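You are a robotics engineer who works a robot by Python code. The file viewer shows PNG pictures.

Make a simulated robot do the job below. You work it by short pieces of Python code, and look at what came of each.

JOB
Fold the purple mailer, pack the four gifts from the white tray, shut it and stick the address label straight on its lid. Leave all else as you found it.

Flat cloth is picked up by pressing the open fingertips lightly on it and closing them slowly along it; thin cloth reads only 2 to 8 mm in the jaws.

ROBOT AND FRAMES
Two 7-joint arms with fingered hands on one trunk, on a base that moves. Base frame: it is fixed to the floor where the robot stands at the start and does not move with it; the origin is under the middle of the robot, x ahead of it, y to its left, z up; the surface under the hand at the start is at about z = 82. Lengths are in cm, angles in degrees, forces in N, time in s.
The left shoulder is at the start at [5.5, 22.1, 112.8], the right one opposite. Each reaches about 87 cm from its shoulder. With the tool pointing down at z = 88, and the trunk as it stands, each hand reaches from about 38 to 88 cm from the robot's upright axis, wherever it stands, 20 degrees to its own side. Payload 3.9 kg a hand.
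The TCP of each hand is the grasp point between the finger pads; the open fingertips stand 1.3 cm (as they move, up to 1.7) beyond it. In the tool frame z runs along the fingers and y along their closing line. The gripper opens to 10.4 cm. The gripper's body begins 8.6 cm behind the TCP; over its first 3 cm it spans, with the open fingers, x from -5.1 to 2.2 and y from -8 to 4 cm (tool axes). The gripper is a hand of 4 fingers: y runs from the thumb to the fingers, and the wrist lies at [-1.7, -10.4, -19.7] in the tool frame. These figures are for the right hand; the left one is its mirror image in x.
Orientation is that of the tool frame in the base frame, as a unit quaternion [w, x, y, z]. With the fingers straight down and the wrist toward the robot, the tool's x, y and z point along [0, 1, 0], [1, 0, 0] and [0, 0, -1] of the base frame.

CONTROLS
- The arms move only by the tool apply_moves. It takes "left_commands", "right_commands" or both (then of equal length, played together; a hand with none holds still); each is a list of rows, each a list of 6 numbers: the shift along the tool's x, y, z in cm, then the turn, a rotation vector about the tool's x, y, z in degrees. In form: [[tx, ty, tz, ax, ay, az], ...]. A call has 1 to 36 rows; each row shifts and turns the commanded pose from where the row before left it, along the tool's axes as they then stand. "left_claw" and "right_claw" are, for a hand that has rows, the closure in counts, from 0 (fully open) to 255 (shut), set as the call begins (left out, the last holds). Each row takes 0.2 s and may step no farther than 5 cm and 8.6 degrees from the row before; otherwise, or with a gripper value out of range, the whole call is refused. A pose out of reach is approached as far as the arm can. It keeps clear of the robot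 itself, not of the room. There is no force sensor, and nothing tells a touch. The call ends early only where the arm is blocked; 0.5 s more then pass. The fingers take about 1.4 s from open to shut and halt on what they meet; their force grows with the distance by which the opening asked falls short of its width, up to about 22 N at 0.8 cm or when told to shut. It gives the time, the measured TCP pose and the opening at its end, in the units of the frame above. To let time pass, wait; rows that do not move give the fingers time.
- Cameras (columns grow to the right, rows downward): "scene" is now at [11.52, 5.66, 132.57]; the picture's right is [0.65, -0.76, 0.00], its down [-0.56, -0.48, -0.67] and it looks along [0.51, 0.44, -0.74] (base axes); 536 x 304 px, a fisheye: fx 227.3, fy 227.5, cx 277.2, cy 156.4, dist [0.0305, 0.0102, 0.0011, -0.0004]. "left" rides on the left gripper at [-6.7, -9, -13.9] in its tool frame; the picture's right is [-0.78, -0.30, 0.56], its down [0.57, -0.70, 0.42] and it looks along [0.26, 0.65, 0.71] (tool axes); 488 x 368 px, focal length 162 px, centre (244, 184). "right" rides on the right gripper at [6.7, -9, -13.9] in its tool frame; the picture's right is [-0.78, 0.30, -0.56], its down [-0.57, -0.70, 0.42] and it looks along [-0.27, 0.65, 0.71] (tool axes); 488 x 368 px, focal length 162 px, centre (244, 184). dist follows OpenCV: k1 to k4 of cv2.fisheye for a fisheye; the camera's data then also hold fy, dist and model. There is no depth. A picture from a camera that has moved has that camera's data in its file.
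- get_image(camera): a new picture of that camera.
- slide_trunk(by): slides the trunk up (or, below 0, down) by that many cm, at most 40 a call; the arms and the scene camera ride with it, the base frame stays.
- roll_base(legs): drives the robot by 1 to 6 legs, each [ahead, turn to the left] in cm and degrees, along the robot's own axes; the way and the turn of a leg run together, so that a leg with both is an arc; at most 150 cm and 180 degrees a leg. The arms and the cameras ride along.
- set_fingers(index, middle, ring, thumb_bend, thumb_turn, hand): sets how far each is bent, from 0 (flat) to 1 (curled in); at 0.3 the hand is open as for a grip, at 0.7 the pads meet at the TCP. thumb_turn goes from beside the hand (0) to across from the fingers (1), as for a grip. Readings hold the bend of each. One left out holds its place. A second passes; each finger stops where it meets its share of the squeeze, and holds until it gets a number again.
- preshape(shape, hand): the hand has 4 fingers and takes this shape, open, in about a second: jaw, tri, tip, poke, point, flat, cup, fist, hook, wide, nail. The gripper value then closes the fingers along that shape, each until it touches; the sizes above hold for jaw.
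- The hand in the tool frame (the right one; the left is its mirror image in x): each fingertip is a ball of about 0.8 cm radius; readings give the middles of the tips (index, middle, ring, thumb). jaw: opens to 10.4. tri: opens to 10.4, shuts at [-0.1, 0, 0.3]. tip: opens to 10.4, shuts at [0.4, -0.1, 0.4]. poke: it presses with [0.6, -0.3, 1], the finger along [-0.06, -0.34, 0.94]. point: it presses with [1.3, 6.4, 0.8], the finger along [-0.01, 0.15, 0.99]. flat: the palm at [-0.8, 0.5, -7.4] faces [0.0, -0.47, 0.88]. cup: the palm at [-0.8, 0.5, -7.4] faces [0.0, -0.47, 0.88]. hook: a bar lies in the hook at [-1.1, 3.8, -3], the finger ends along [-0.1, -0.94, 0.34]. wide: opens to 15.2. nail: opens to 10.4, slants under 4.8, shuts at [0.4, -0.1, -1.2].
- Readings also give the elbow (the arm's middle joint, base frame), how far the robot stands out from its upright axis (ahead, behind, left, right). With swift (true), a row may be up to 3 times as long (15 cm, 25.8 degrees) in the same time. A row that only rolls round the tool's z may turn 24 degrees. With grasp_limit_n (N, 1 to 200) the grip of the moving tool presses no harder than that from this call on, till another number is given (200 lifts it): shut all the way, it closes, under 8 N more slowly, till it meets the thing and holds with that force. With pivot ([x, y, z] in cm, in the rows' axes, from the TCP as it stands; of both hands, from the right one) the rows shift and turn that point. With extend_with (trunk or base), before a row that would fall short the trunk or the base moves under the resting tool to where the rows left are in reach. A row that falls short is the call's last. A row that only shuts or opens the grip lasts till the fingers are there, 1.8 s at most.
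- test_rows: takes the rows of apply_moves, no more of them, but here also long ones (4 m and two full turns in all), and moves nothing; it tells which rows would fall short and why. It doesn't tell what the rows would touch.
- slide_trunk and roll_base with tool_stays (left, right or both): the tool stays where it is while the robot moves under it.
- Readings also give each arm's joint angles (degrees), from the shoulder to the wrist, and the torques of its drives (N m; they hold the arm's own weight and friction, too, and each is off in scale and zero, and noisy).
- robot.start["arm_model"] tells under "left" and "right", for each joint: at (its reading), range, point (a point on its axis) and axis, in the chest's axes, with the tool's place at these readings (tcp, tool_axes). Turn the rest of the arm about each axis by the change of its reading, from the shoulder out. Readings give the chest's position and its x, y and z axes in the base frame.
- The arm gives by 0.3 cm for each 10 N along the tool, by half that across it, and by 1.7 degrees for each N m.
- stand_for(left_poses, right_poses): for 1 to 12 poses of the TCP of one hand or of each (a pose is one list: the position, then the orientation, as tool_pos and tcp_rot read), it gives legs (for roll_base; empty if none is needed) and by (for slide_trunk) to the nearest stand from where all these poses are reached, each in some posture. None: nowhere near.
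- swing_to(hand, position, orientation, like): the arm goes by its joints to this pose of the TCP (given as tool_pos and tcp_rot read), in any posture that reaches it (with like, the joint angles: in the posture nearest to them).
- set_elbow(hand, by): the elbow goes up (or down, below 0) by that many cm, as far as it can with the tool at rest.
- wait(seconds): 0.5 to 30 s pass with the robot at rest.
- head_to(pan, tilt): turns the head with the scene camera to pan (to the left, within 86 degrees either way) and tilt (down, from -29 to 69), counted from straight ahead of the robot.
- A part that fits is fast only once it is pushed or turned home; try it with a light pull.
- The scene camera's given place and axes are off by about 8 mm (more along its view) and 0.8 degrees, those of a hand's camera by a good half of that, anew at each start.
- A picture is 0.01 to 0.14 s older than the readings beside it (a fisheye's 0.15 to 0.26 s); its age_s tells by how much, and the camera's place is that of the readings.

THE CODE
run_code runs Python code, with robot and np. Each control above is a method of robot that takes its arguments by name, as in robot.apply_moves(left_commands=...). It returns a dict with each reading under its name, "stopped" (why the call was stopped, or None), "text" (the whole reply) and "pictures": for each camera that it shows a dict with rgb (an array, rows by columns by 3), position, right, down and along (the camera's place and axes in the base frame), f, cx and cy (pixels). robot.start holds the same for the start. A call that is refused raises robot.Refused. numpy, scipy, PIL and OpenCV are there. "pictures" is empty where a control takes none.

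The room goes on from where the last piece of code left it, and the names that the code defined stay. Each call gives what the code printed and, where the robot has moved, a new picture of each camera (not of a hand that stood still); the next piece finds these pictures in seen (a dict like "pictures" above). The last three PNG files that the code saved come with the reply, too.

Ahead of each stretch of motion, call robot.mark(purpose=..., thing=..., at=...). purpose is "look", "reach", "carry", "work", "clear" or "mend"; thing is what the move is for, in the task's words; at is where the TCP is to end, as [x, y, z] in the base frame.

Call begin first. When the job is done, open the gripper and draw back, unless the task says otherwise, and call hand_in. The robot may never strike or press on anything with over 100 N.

Request:
begin()

```text
The code runs in /workdir/runs/start0.
clock: 0.0
left_tool_pos: [22.13, 68.65, 105.7]
left_tcp_rot: [0.0, 0.707, 0.707, 0.0]
left_gripper_width: 10.35
left_shape: jaw
left_bend: [0.3, 0.3, 0.3, 0.3, 0.98]
left_fingertips: [[-1.22, 5.89, 0.32], [1.13, 6.12, 0.4], [3.49, 6.03, 0.08], [0.06, -6.04, 0.04]]
left_joint angles: [-45.4, 61.6, 82.0, 98.7, 96.0, -95.3, -25.7]
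left_joint torques: [-2.62, 12.96, 7.92, 2.56, -0.28, 0.69, 0.03]
left_elbow: [-7.32, 47.34, 106.46]
right_tool_pos: [51.57, 5.4, 102.47]
right_tcp_rot: [0.001, 0.707, 0.707, 0.0]
right_gripper_width: 10.38
right_shape: jaw
right_bend: [0.3, 0.3, 0.3, 0.3, 0.98]
right_fingertips: [[1.16, 5.91, 0.26], [-1.11, 5.98, 0.4], [-3.46, 5.87, -0.03], [0.01, -6.03, 0.06]]
right_joint angles: [92.2, 42.0, -63.7, 99.9, -115.1, 90.9, -104.9]
right_joint torques: [15.84, 5.31, 9.23, -1.51, -0.13, -0.17, 0.06]
right_elbow: [36.38, -30.13, 119.38]
trunk travel left (down, up): [-57.5, 36.5]
robot x, y, heading: [0.15, 0.16, -0.1]
stands out: [59.3, 23.5, 74.8, 36.4]
chest position: [0.05, 0.02, 112.3]
chest axes: [[1.0, 0.0, -0.0001], [0.0, 1.0, -0.0002], [0.0001, 0.0002, 1.0]]
head pan, tilt: [40.9, 47.8]
at 0 s; pictures: scene, right, left
```

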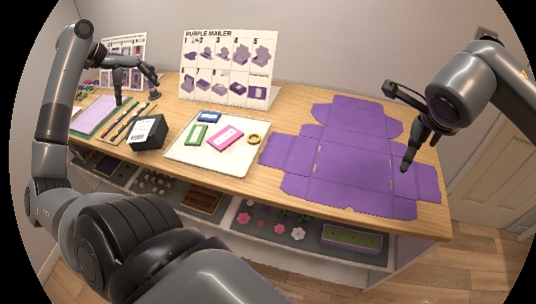

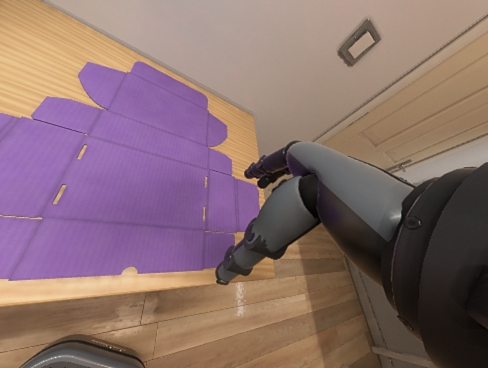

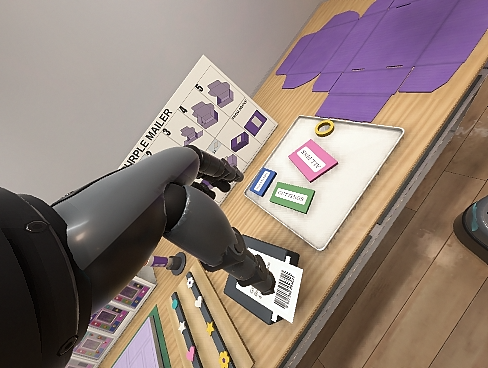

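```python
import numpy as np, cv2
from PIL import Image
print(robot.start.keys())
for k,v in robot.start['pictures'].items():
    print(k, {a:(b if a!='rgb' else b.shape) for a,b in v.items()})
print(robot.start['arm_model'])
def save(p,name,s=3,crop=None):
    im=p['rgb'] if isinstance(p,dict) else p
    if crop is not None:
        im=im[crop[1]:crop[3],crop[0]:crop[2]]
    im=cv2.resize(im,None,fx=s,fy=s,interpolation=cv2.INTER_CUBIC)
    Image.fromarray(im).save(name)
P0=robot.start['pictures']
save(P0['scene'],'a.png',3)
save(P0['scene'],'b.png',9,(170,20,290,120))
save(P0['left'],'c.png',3)
```

```text
dict_keys(['stopped', 'text', 'clock', 'left_tool_pos', 'left_tcp_rot', 'left_gripper_width', 'left_shape', 'left_bend', 'left_fingertips', 'left_joint angles', 'left_joint torques', 'left_elbow', 'right_tool_pos', 'right_tcp_rot', 'right_gripper_width', 'right_shape', 'right_bend', 'right_fingertips', 'right_joint angles', 'right_joint torques', 'right_elbow', 'trunk travel left (down, up)', 'robot x, y, heading', 'stands out', 'chest position', 'chest axes', 'head pan, tilt', 'pictures', 'arm_model'])
scene {'position': array([ 11.52,   5.66, 132.57]), 'right': array([ 6.548e-01, -7.558e-01,  1.000e-04]), 'down': array([-0.5596, -0.4849, -0.6721]), 'along': array([ 0.508 ,  0.4401, -0.7404]), 'f': 227.3, 'cx': 277.2, 'cy': 156.4, 'fy': 227.5, 'dist': array([ 0.0305,  0.0102,  0.0011, -0.0004]), 'model': 'fisheye', 'age_s': 0.179, 'rgb': (304, 536, 3)}
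right {'position': array([ 42.7 ,  11.94, 116.25]), 'right': array([ 0.2962, -0.7764,  0.5563]), 'down': array([-0.7024, -0.5717, -0.424 ]), 'along': array([ 0.6472, -0.2651, -0.7147]), 'f': 162.3, 'cx': 244.0, 'cy': 184.0, 'age_s': 0.039, 'rgb': (368, 488, 3)}
left {'position': array([ 13.15,  61.87, 119.69]), 'right': array([-0.297 , -0.7765, -0.5558]), 'down': array([-0.7015,  0.5723, -0.4246]), 'along': array([ 0.6478,  0.2638, -0.7147]), 'f': 162.3, 'cx': 244.0, 'cy': 184.0, 'age_s': 0.037, 'rgb': (368, 488, 3)}
{'left': {'at': [-45.37, 61.59, 81.99, 98.73, 95.98, -95.34, -25.66], 'range': [[-66.0, 170.0], [-23.0, 147.0], [-147.0, 147.0], [2.0, 144.0], [-164.0, 164.0], [-115.0, 115.0], [-172.0, 172.0]], 'point': [[6.99, 15.33, 0.01], [5.53, 22.1, 0.6], [1.12, 29.19, -1.77], [-7.42, 47.39, -5.56], [-1.43, 54.75, 0.59], [11.76, 70.29, 13.22], [15.07, 70.28, 8.83]], 'axis': [[0.0, -0.9553, -0.2957], [0.7026, 0.2104, -0.6797], [0.5084, -0.8168, 0.2727], [0.6264, 0.1335, -0.768], [-0.6612, -0.4308, -0.6142], [0.3453, -0.9016, 0.2607], [-0.6017, 0.0005, 0.7988]], 'slides': [False, False, False, False, False, False, False], 'tcp': [22.2, 68.6, -6.43], 'tool_axes': [[0.0006, 1.0, -0.0002], [1.0, -0.0006, -0.0002], [-0.0002, -0.0002, -1.0]]}, 'right': {'at': [92.21, 41.95, -63.67, 99.94, -115.11, 90.87, -104.89], 'range': [[-66.0, 170.0], [-23.0, 147.0], [-147.0, 147.0], [2.0, 144.0], [-164.0, 164.0], [-115.0, 115.0], [-172.0, 172.0]], 'point': [[6.99, -15.38, 0.0], [9.04, -21.7, 2.04], [16.91, -25.08, 3.41], [36.34, -30.25, 7.18], [41.33, -20.38, 9.56], [41.12, 3.59, 9.85], [44.43, 3.59, 5.46]], 'axis': [[0.0, -0.9554, 0.2953], [0.0387, -0.2951, -0.9547], [0.9074, -0.3898, 0.1573], [-0.2204, -0.1224, 0.9677], [0.1959, 0.9663, 0.1669], [-0.7718, 0.2569, -0.5817], [0.602, 0.0002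, -0.7985]], 'slides': [False, False, False, False, False, False, False], 'tcp': [51.57, 5.28, -9.81], 'tool_axes': [[-0.0002, 1.0, 0.0001], [1.0, 0.0002, 0.0002], [0.0002, 0.0001, -1.0]]}}
at 0 s; pictures: a.png, b.png, c.png
```

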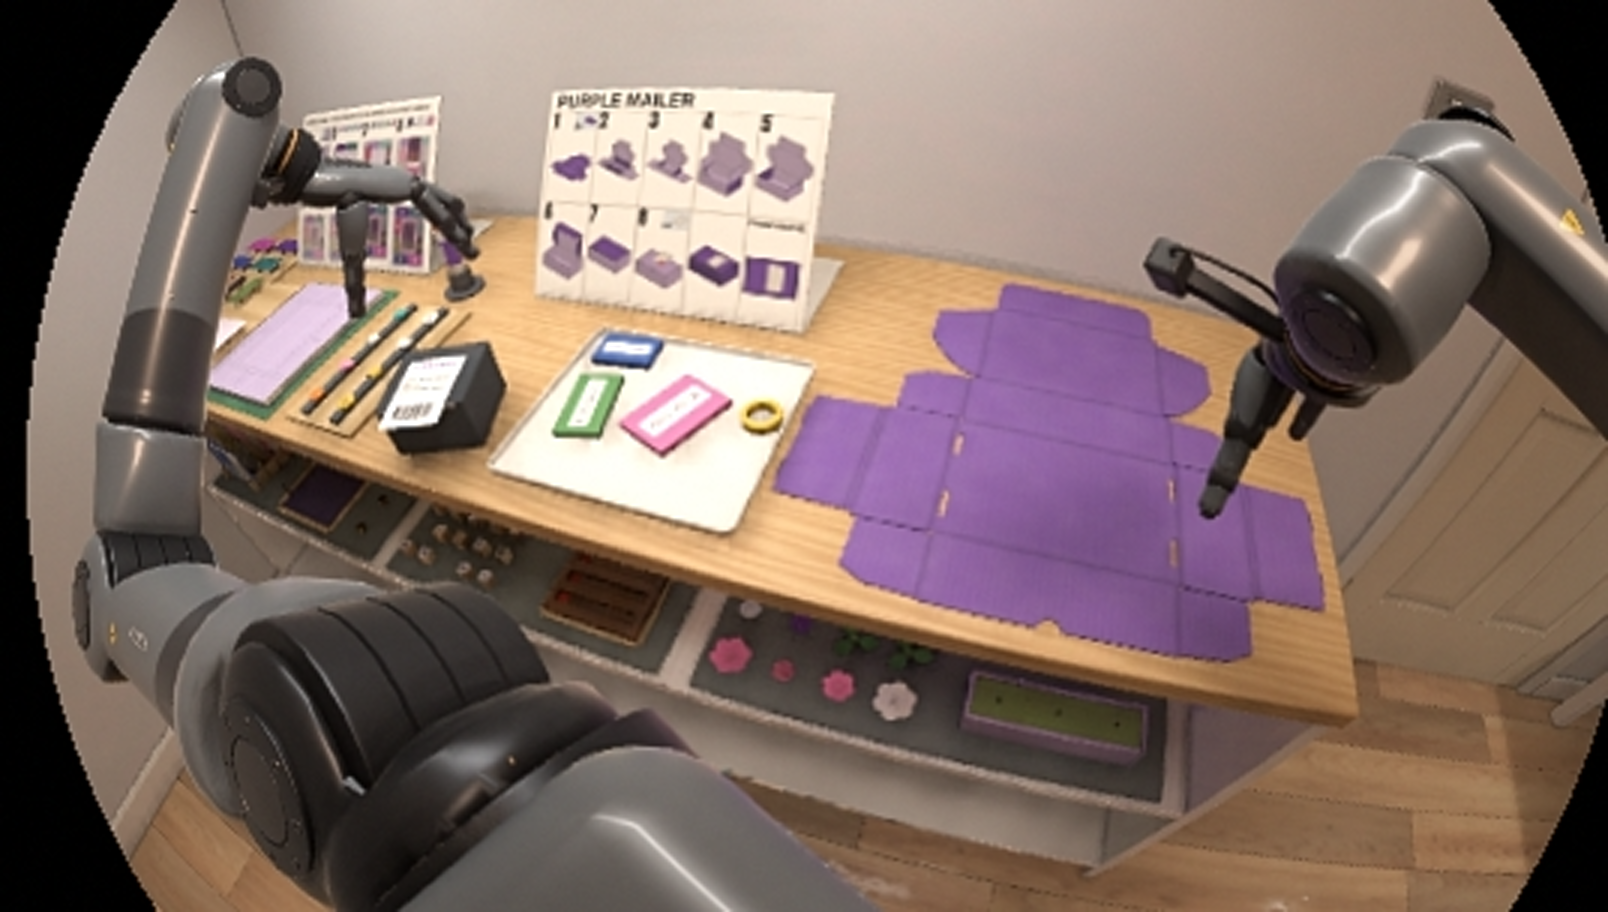

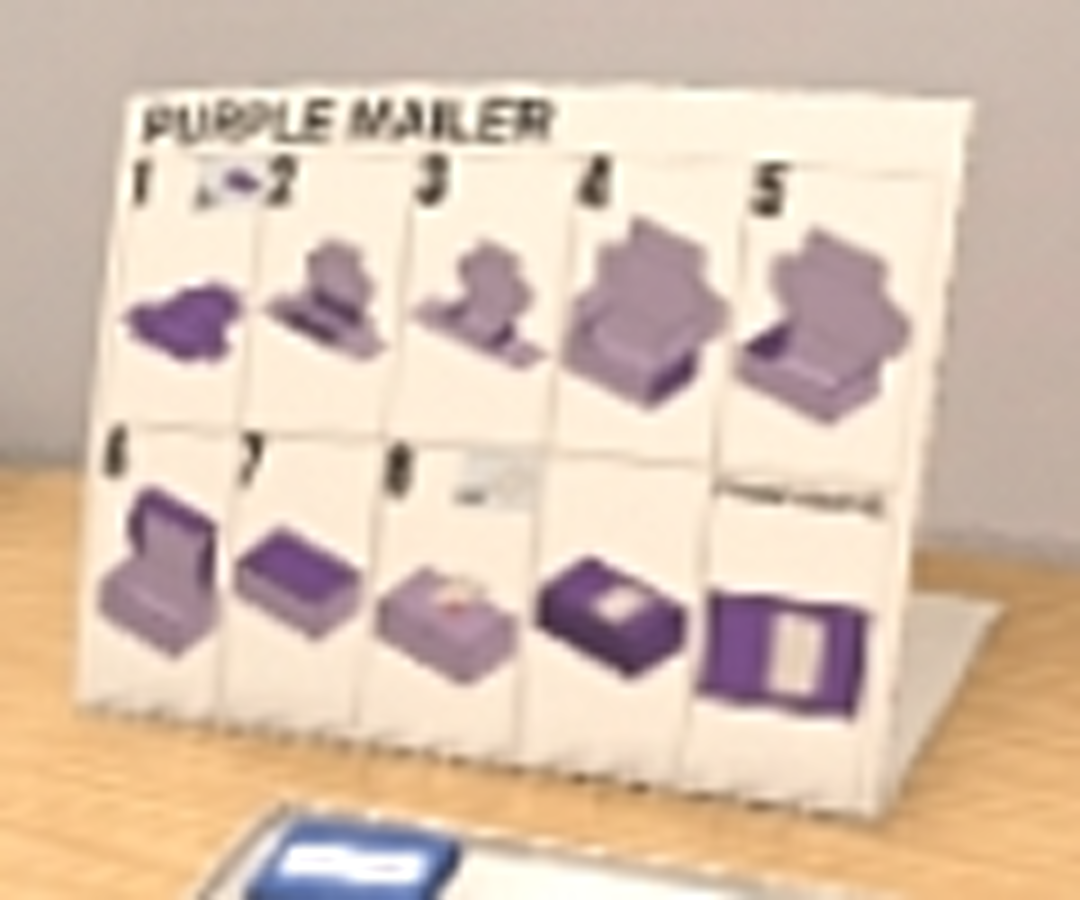

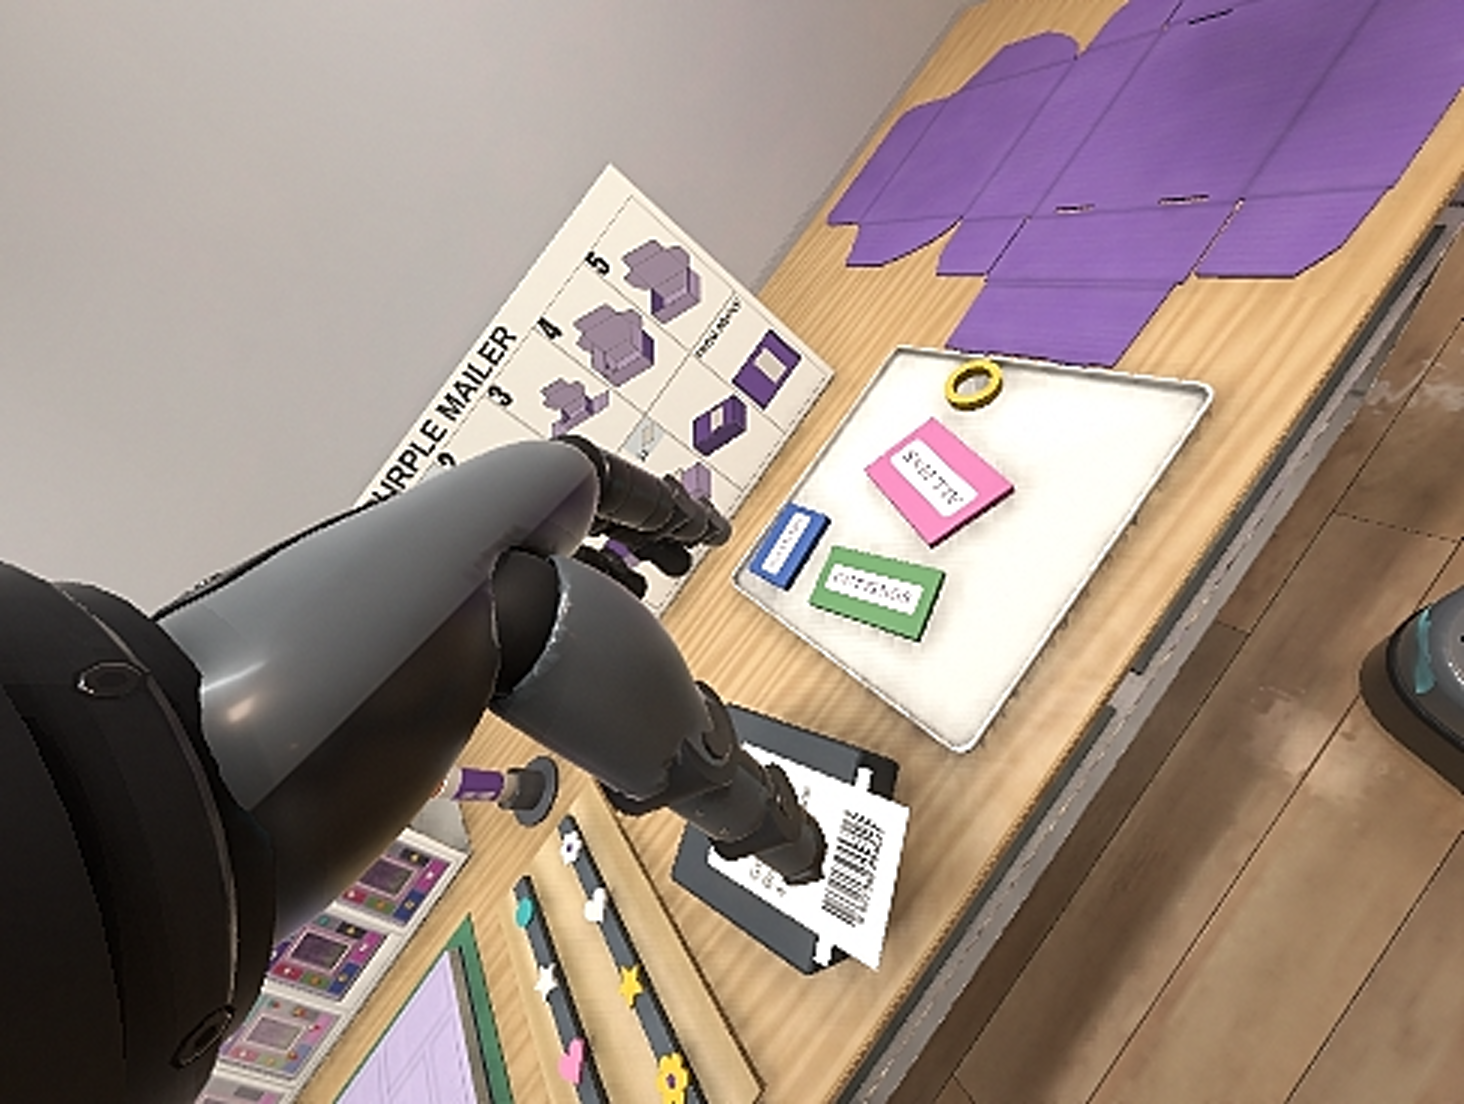

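```python
from scipy.spatial.transform import Rotation as Rot
def proj(p,X):
    X=np.asarray(X,float); d=X-np.asarray(p['position'])
    x=d@np.asarray(p['right']); y=d@np.asarray(p['down']); z=d@np.asarray(p['along'])
    if p.get('model')=='fisheye':
        r=np.hypot(x,y); th=np.arctan2(r,z); k=p['dist']
        td=th*(1+k[0]*th**2+k[1]*th**4+k[2]*th**6+k[3]*th**8)
        s=td/np.maximum(r,1e-9)
        return np.stack([p['f']*x*s+p['cx'],p['fy']*y*s+p['cy']],-1)
    zz=np.where(z>0.1,z,np.nan)
    return np.stack([p['f']*x/zz+p['cx'],p['f']*y/zz+p['cy']],-1)
def ray(p,u,v):
    if p.get('model')=='fisheye':
        a=(u-p['cx'])/p['f']; b=(v-p['cy'])/p['fy']; td=np.hypot(a,b); th=td; k=p['dist']
        for i in range(20):
            f=th*(1+k[0]*th**2+k[1]*th**4+k[2]*th**6+k[3]*th**8)-td
            df=1+3*k[0]*th**2+5*k[1]*th**4+7*k[2]*th**6+9*k[3]*th**8
            th-=f/df
        s=np.sin(th)/max(td,1e-9); c=[a*s,b*s,np.cos(th)]
    else:
        c=np.array([(u-p['cx'])/p['f'],(v-p['cy'])/p['f'],1]); c/=np.linalg.norm(c)
    d=c[0]*np.asarray(p['right'])+c[1]*np.asarray(p['down'])+c[2]*np.asarray(p['along'])
    return d/np.linalg.norm(d)
def onz(p,u,v,z=82):
    d=ray(p,u,v); o=np.asarray(p['position']); return o+d*(z-o[2])/d[2]
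def tri(obs):
    A=np.zeros((3,3)); b=np.zeros(3)
    for p,u,v in obs:
        d=ray(p,u,v); M=np.eye(3)-np.outer(d,d); A+=M; b+=M@np.asarray(p['position'])
    X=np.linalg.solve(A,b)
    return X,[float(np.linalg.norm(np.cross(X-p['position'],ray(p,u,v)))) for p,u,v in obs]
def rect(p,xr,yr,z=82,s=12,grid=5,name=None):
    # top view: up = +x, left = +y
    H=int((xr[1]-xr[0])*s); W=int((yr[1]-yr[0])*s)
    xs=xr[1]-(np.arange(H)+.5)/s; ys=yr[1]-(np.arange(W)+.5)/s
    G=np.stack([np.repeat(xs[:,None],W,1),np.repeat(ys[None],H,0),np.full((H,W),z)],-1)
    uv=np.nan_to_num(proj(p,G),nan=-10).astype(np.float32)
    im=cv2.remap(p['rgb'],uv[...,0],uv[...,1],cv2.INTER_CUBIC)
    im=np.ascontiguousarray(im)
    if grid:
        ov=im.copy()
        for x in np.arange(np.ceil(xr[0]/grid)*grid,xr[1],grid):
            r=int((xr[1]-x)*s); cv2.line(ov,(0,r),(W,r),(0,255,255),1); cv2.putText(im,'%g'%x,(2,r-2),0,0.45,(255,0,0),1);cv2.putText(ov,'%g'%x,(2,r-2),0,0.45,(255,0,0),1)
        for y in np.arange(np.ceil(yr[0]/grid)*grid,yr[1],grid):
            c=int((yr[1]-y)*s); cv2.line(ov,(c,0),(c,H),(0,255,255),1); cv2.putText(im,'%g'%y,(c+2,12),0,0.45,(255,0,0),1);cv2.putText(ov,'%g'%y,(c+2,12),0,0.45,(255,0,0),1)
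        im=cv2.addWeighted(im,0.75,ov,0.25,0)
    if name: Image.fromarray(im).save(name)
    return im
rect(P0['scene'],(0,110),(-15,110),s=11,name='a.png');
rect(P0['right'],(20,110),(-15,75),s=13,name='b.png');
rect(P0['left'],(0,110),(-15,110),s=11,name='c.png');
```

```text
at 0 s; pictures: a.png, b.png, c.png
```

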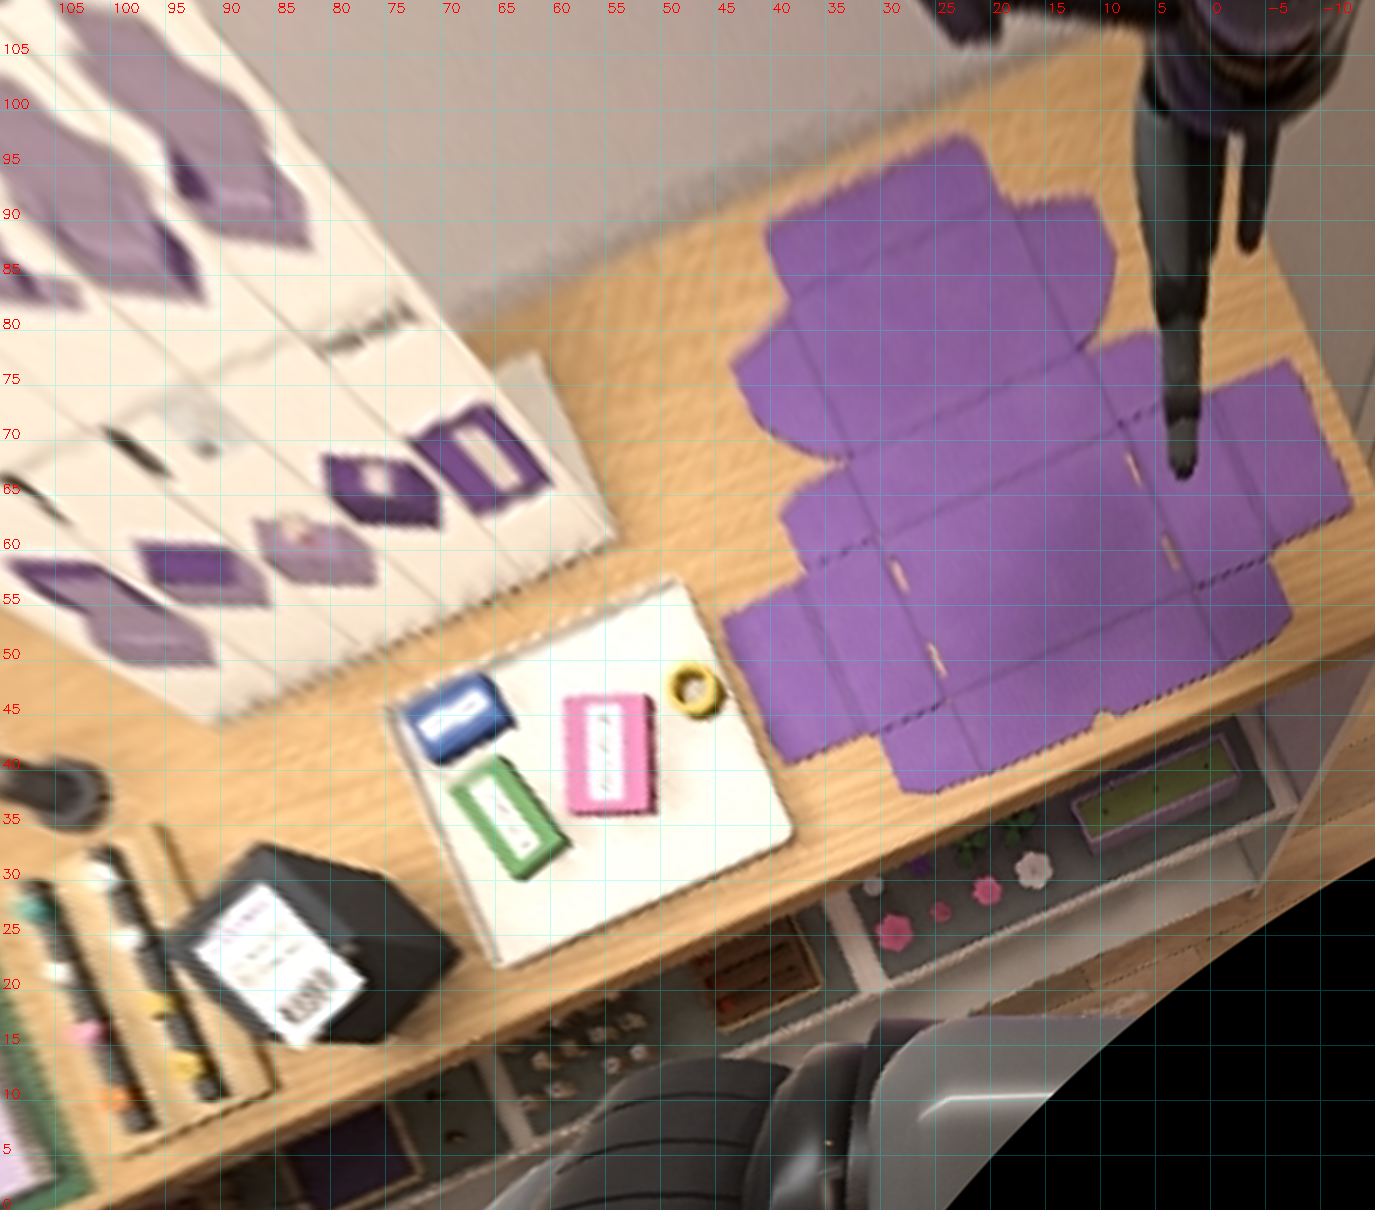

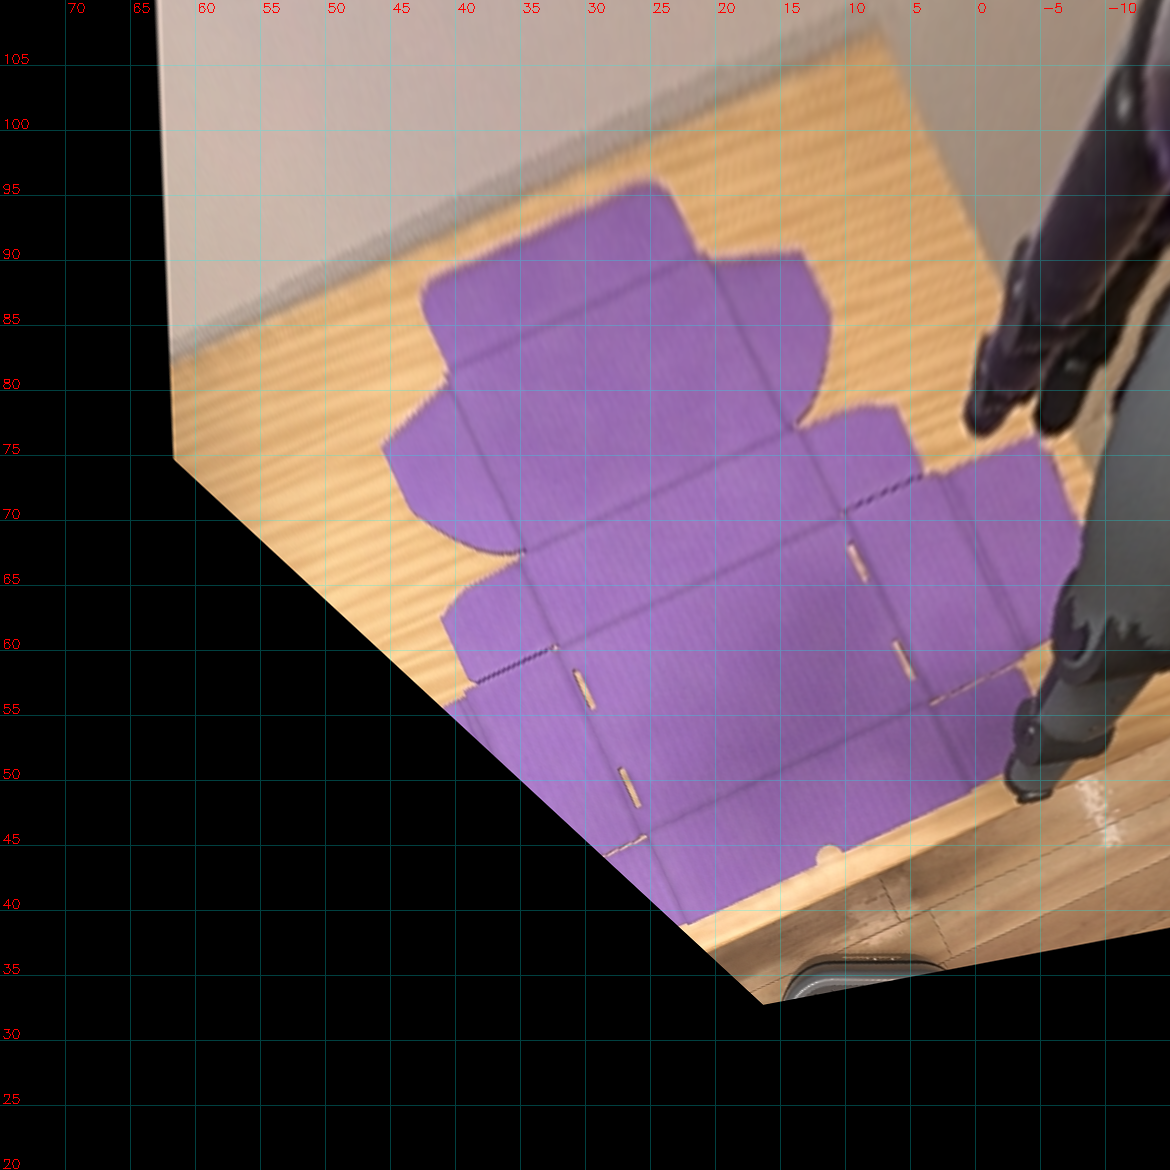

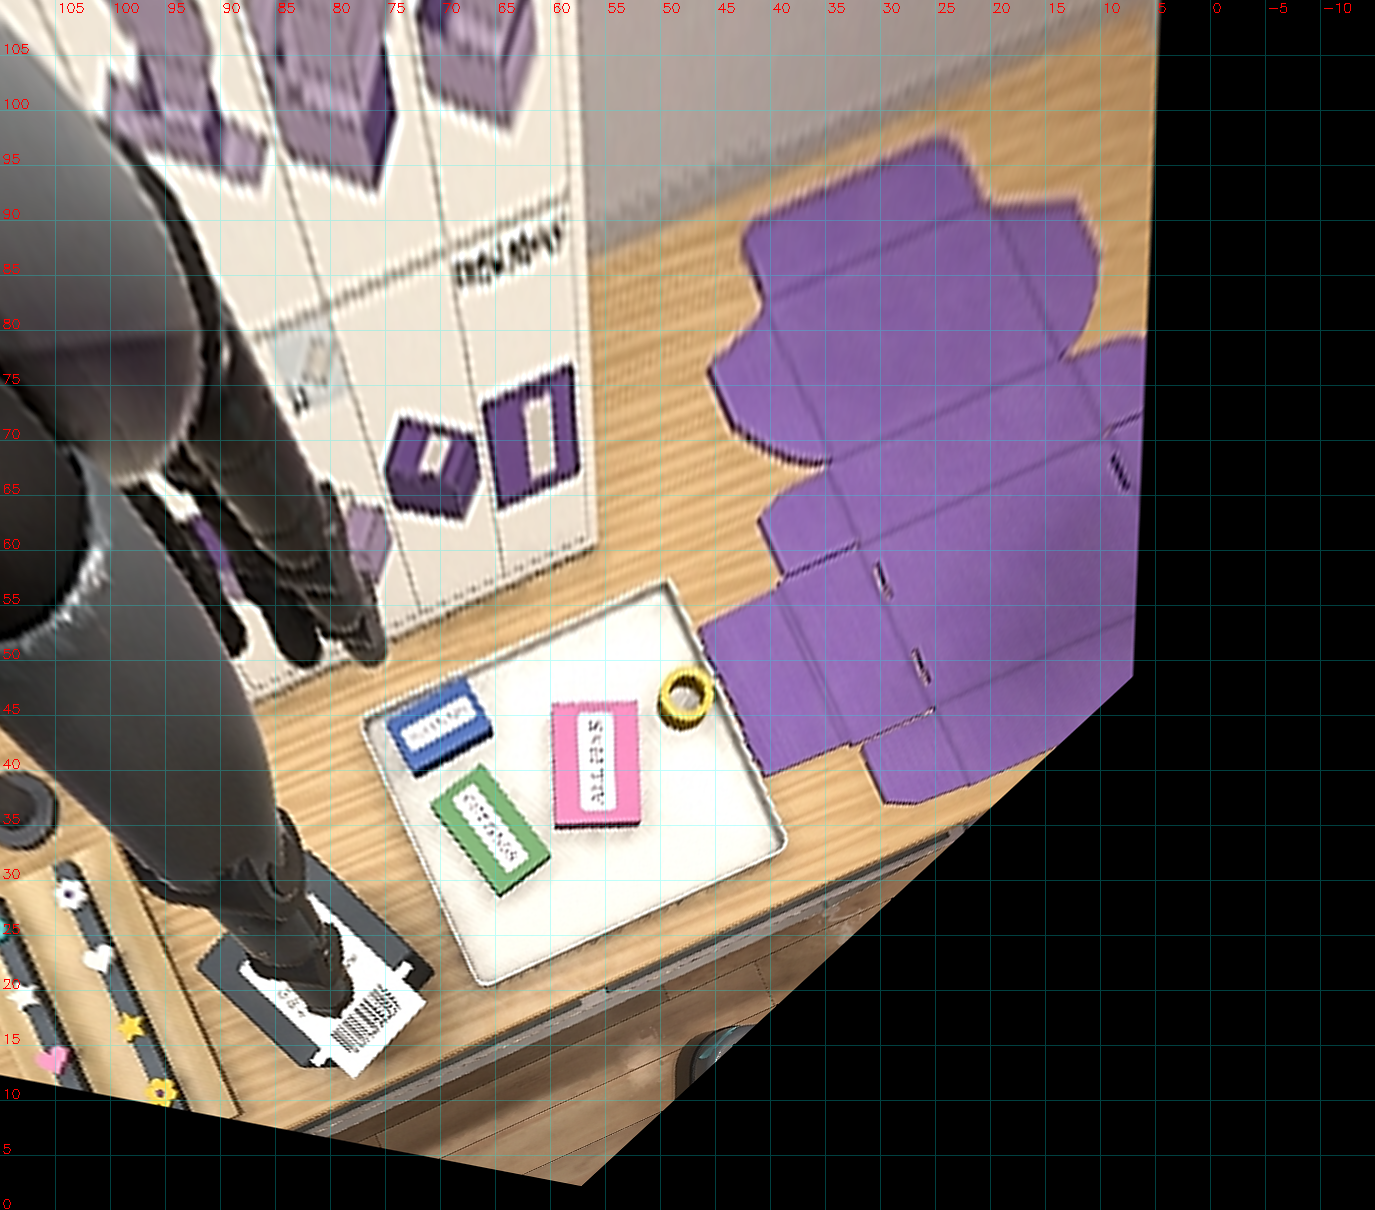

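```python
class Fr:
    def __init__(s,o,a): s.o=np.array([o[0],o[1],0.]); s.a=a; c,n=np.cos(np.radians(a)),np.sin(np.radians(a)); s.R=np.array([[c,-n,0],[n,c,0],[0,0,1.]])
    def w(s,X): return np.asarray(X,float)@s.R.T+s.o
    def l(s,X): return (np.asarray(X,float)-s.o)@s.R
    def cam(s,p):
        q=dict(p); q['position']=s.l(p['position'])
        for k in('right','down','along'): q[k]=np.asarray(p[k])@s.R
        return q
B=Fr((58.1,17.7),24.8)
rect(B.cam(P0['right']),(-22,45),(-35,35),z=82.2,s=18,name='a.png');
rect(B.cam(P0['left']),(-22,45),(-35,35),z=82.2,s=18,name='b.png');
save(P0['right'],'c.png',5,(0,40,290,310))
```

```text
at 0 s; pictures: a.png, b.png, c.png
```

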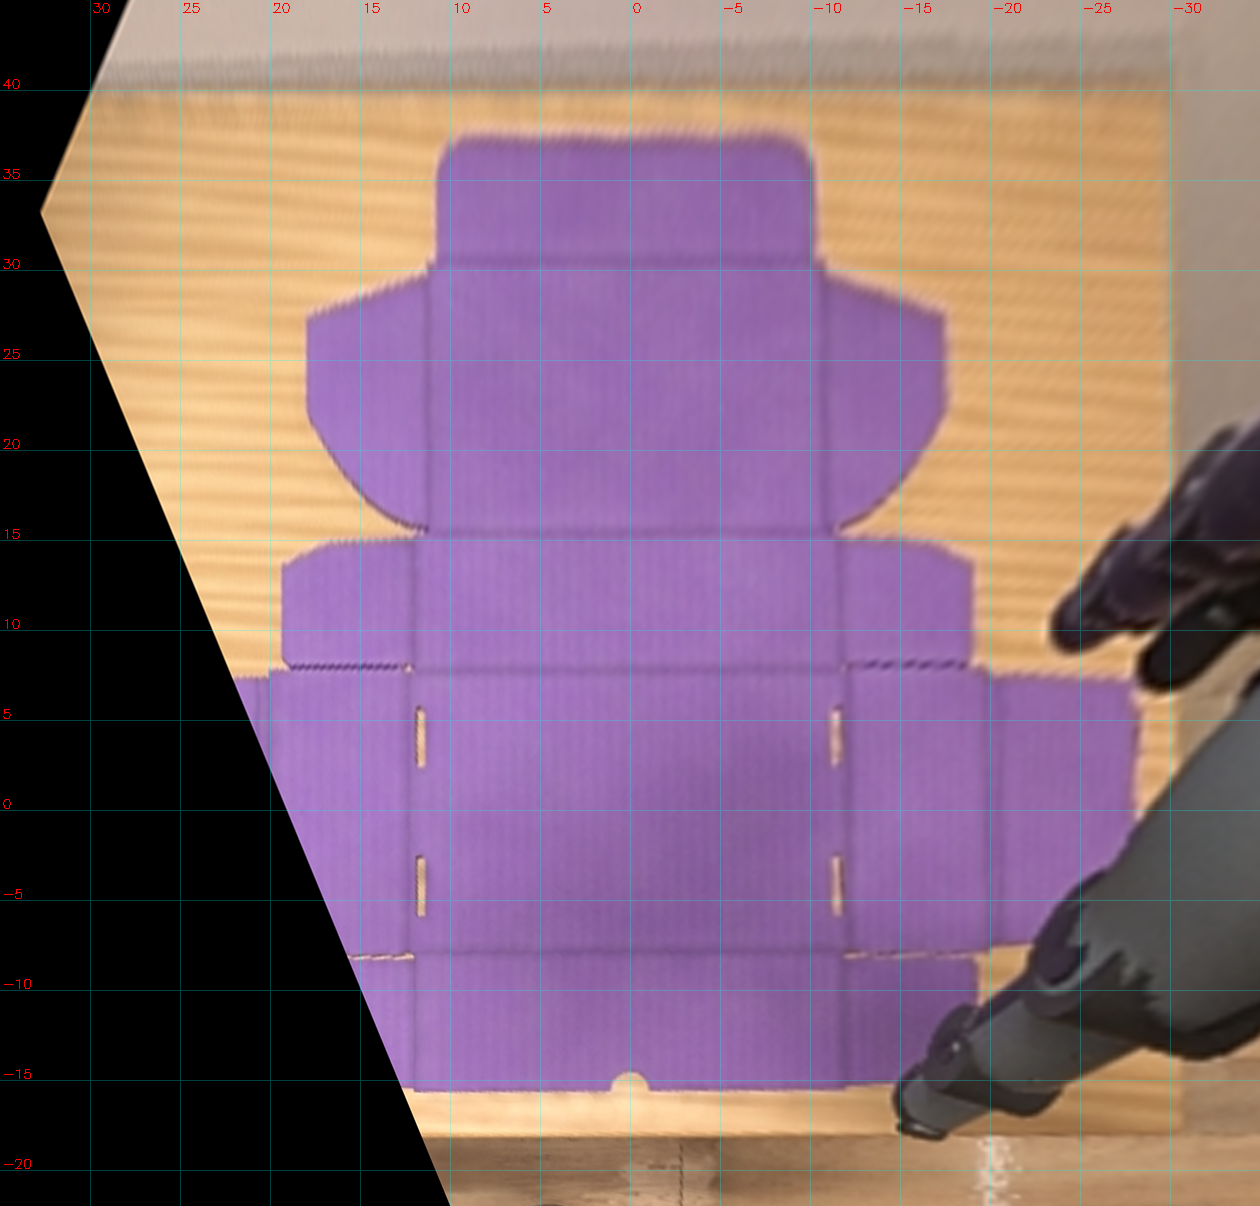

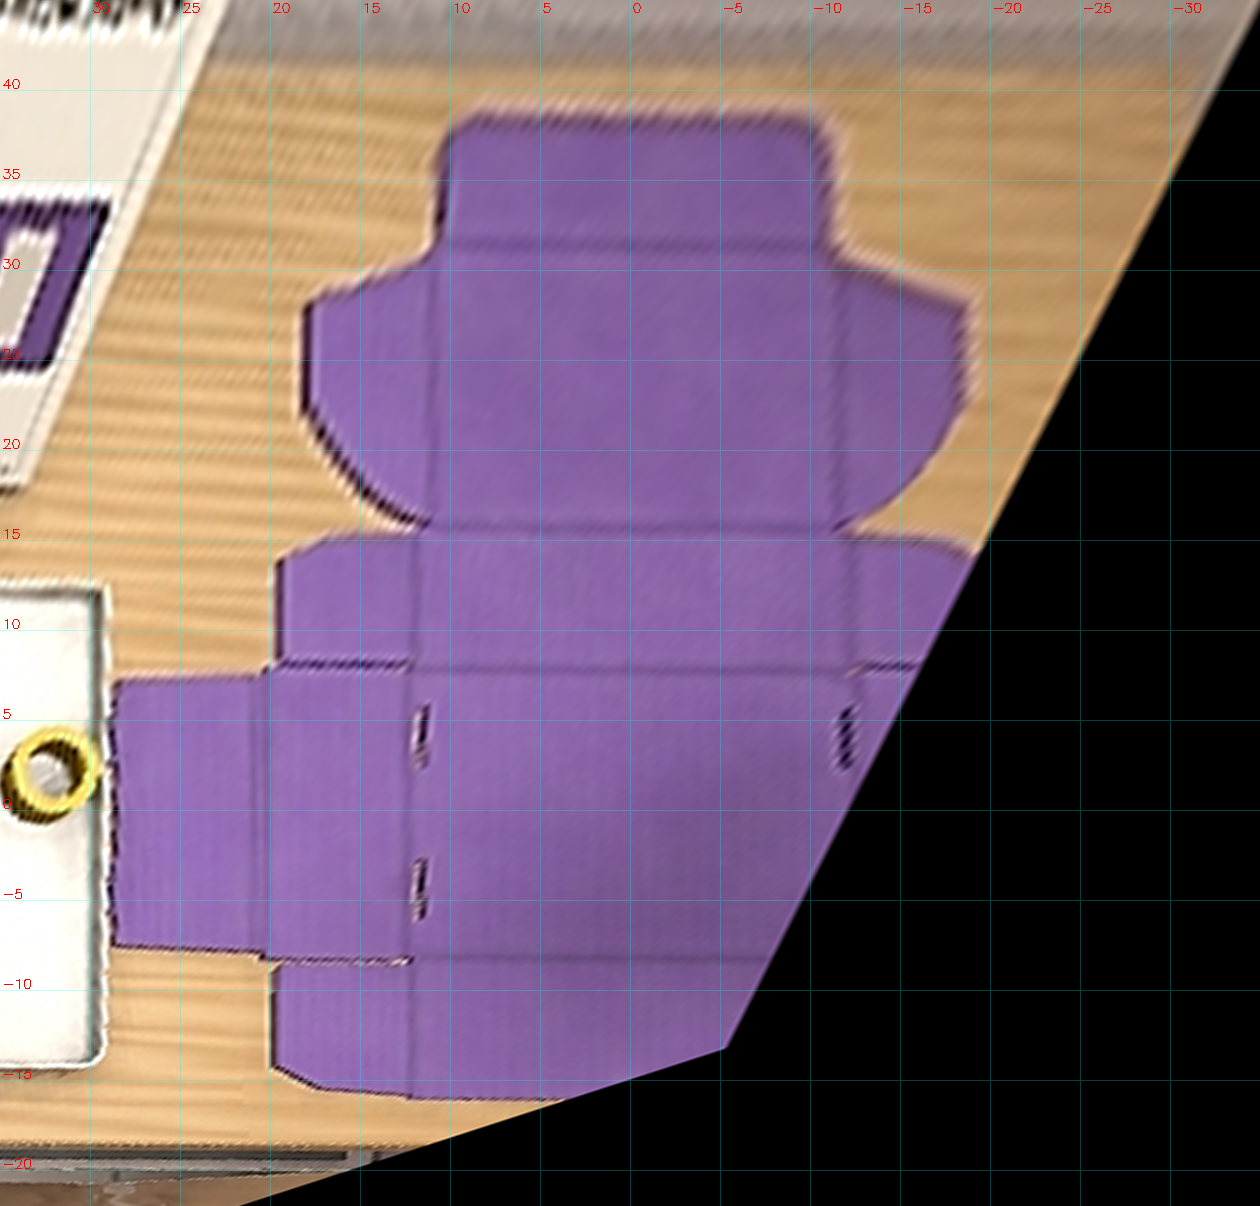

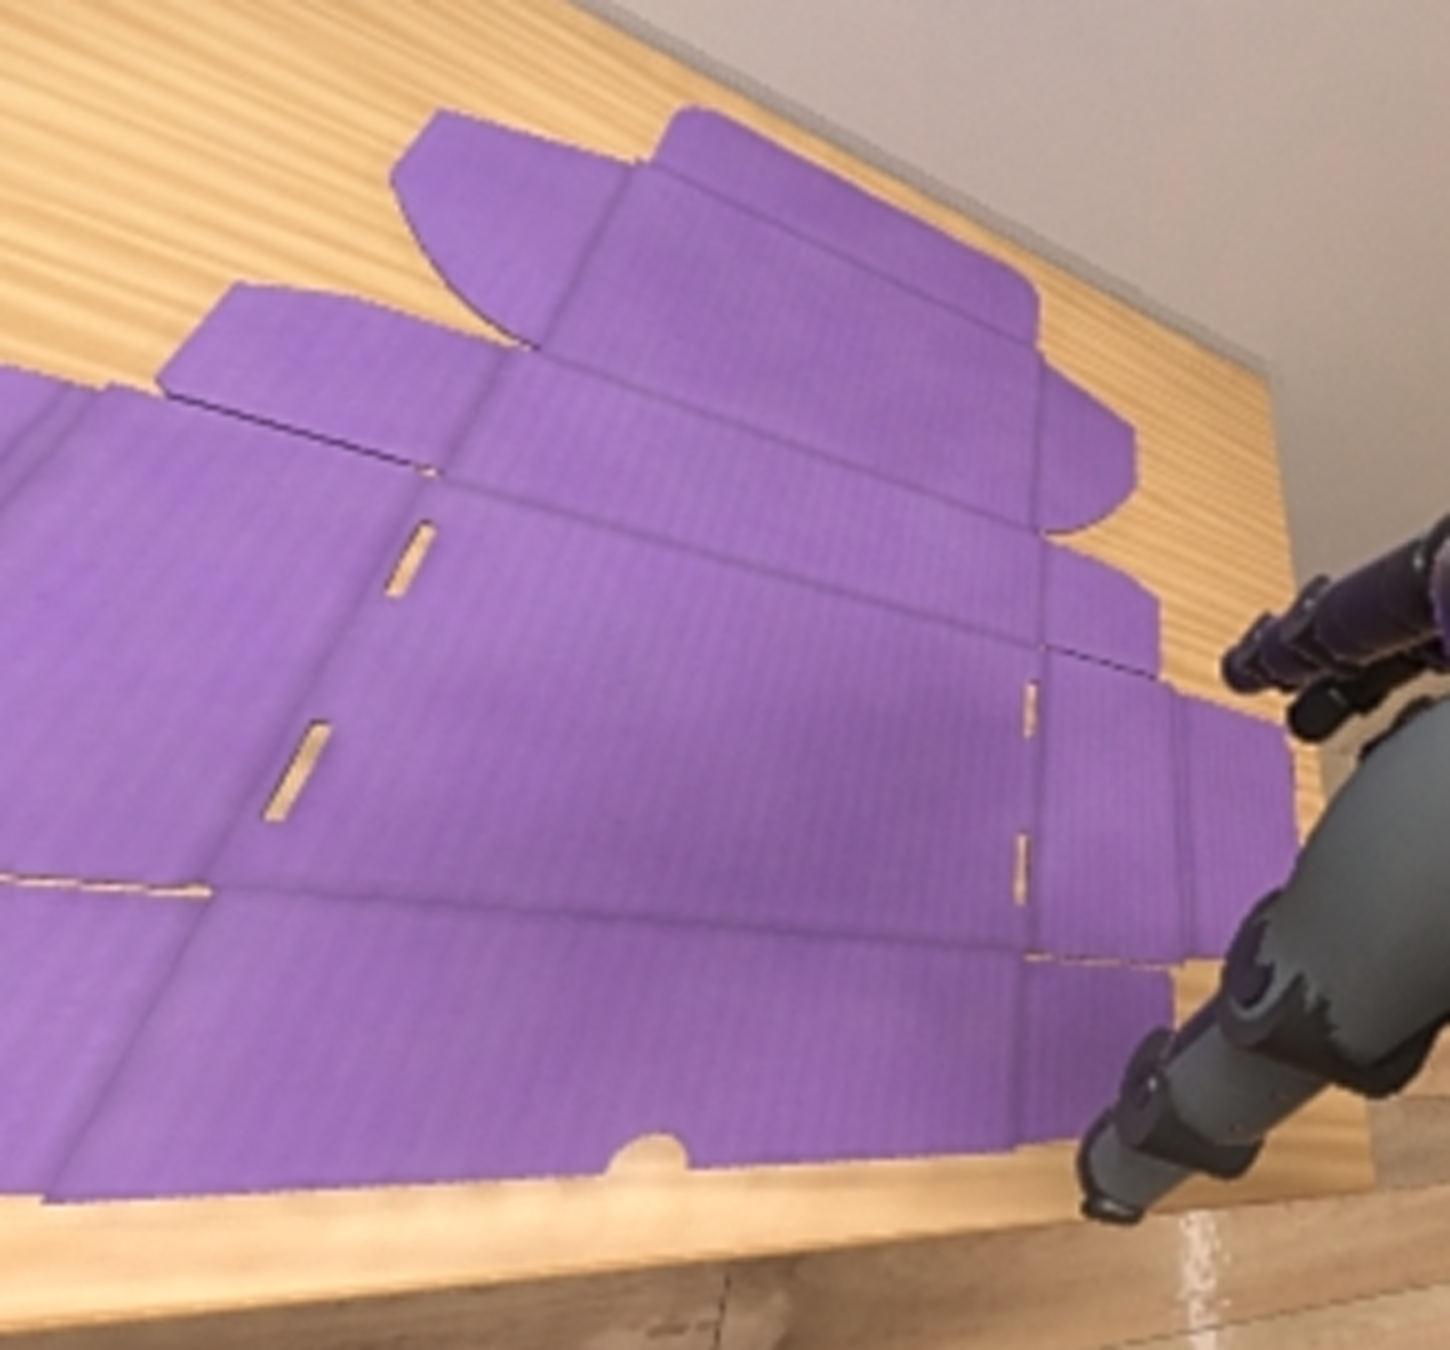

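```python
save(P0['right'],'a.png',7,(200,125,340,300))
def rectplane(p,o,ex,ey,W,H,s):
    a=(np.arange(int(W*s))+.5)/s; b=(np.arange(int(H*s))+.5)/s
    G=np.asarray(o)+a[None,:,None]*np.asarray(ex)+b[:,None,None]*np.asarray(ey)
    uv=np.nan_to_num(proj(p,G),nan=-10).astype(np.float32)
    return cv2.remap(p['rgb'],uv[...,0],uv[...,1],cv2.INTER_CUBIC)
im=P0['left']['rgb'][40:210,110:290]
im=cv2.resize(im,None,fx=7,fy=7,interpolation=cv2.INTER_LANCZOS4)
M=cv2.getRotationMatrix2D((630,600),-52,1); Image.fromarray(cv2.warpAffine(im,M,(1260,1190))).save('b.png')
save(P0['scene'],'c.png',8,(70,90,270,190))
```

```text
at 0 s; pictures: a.png, b.png, c.png
```

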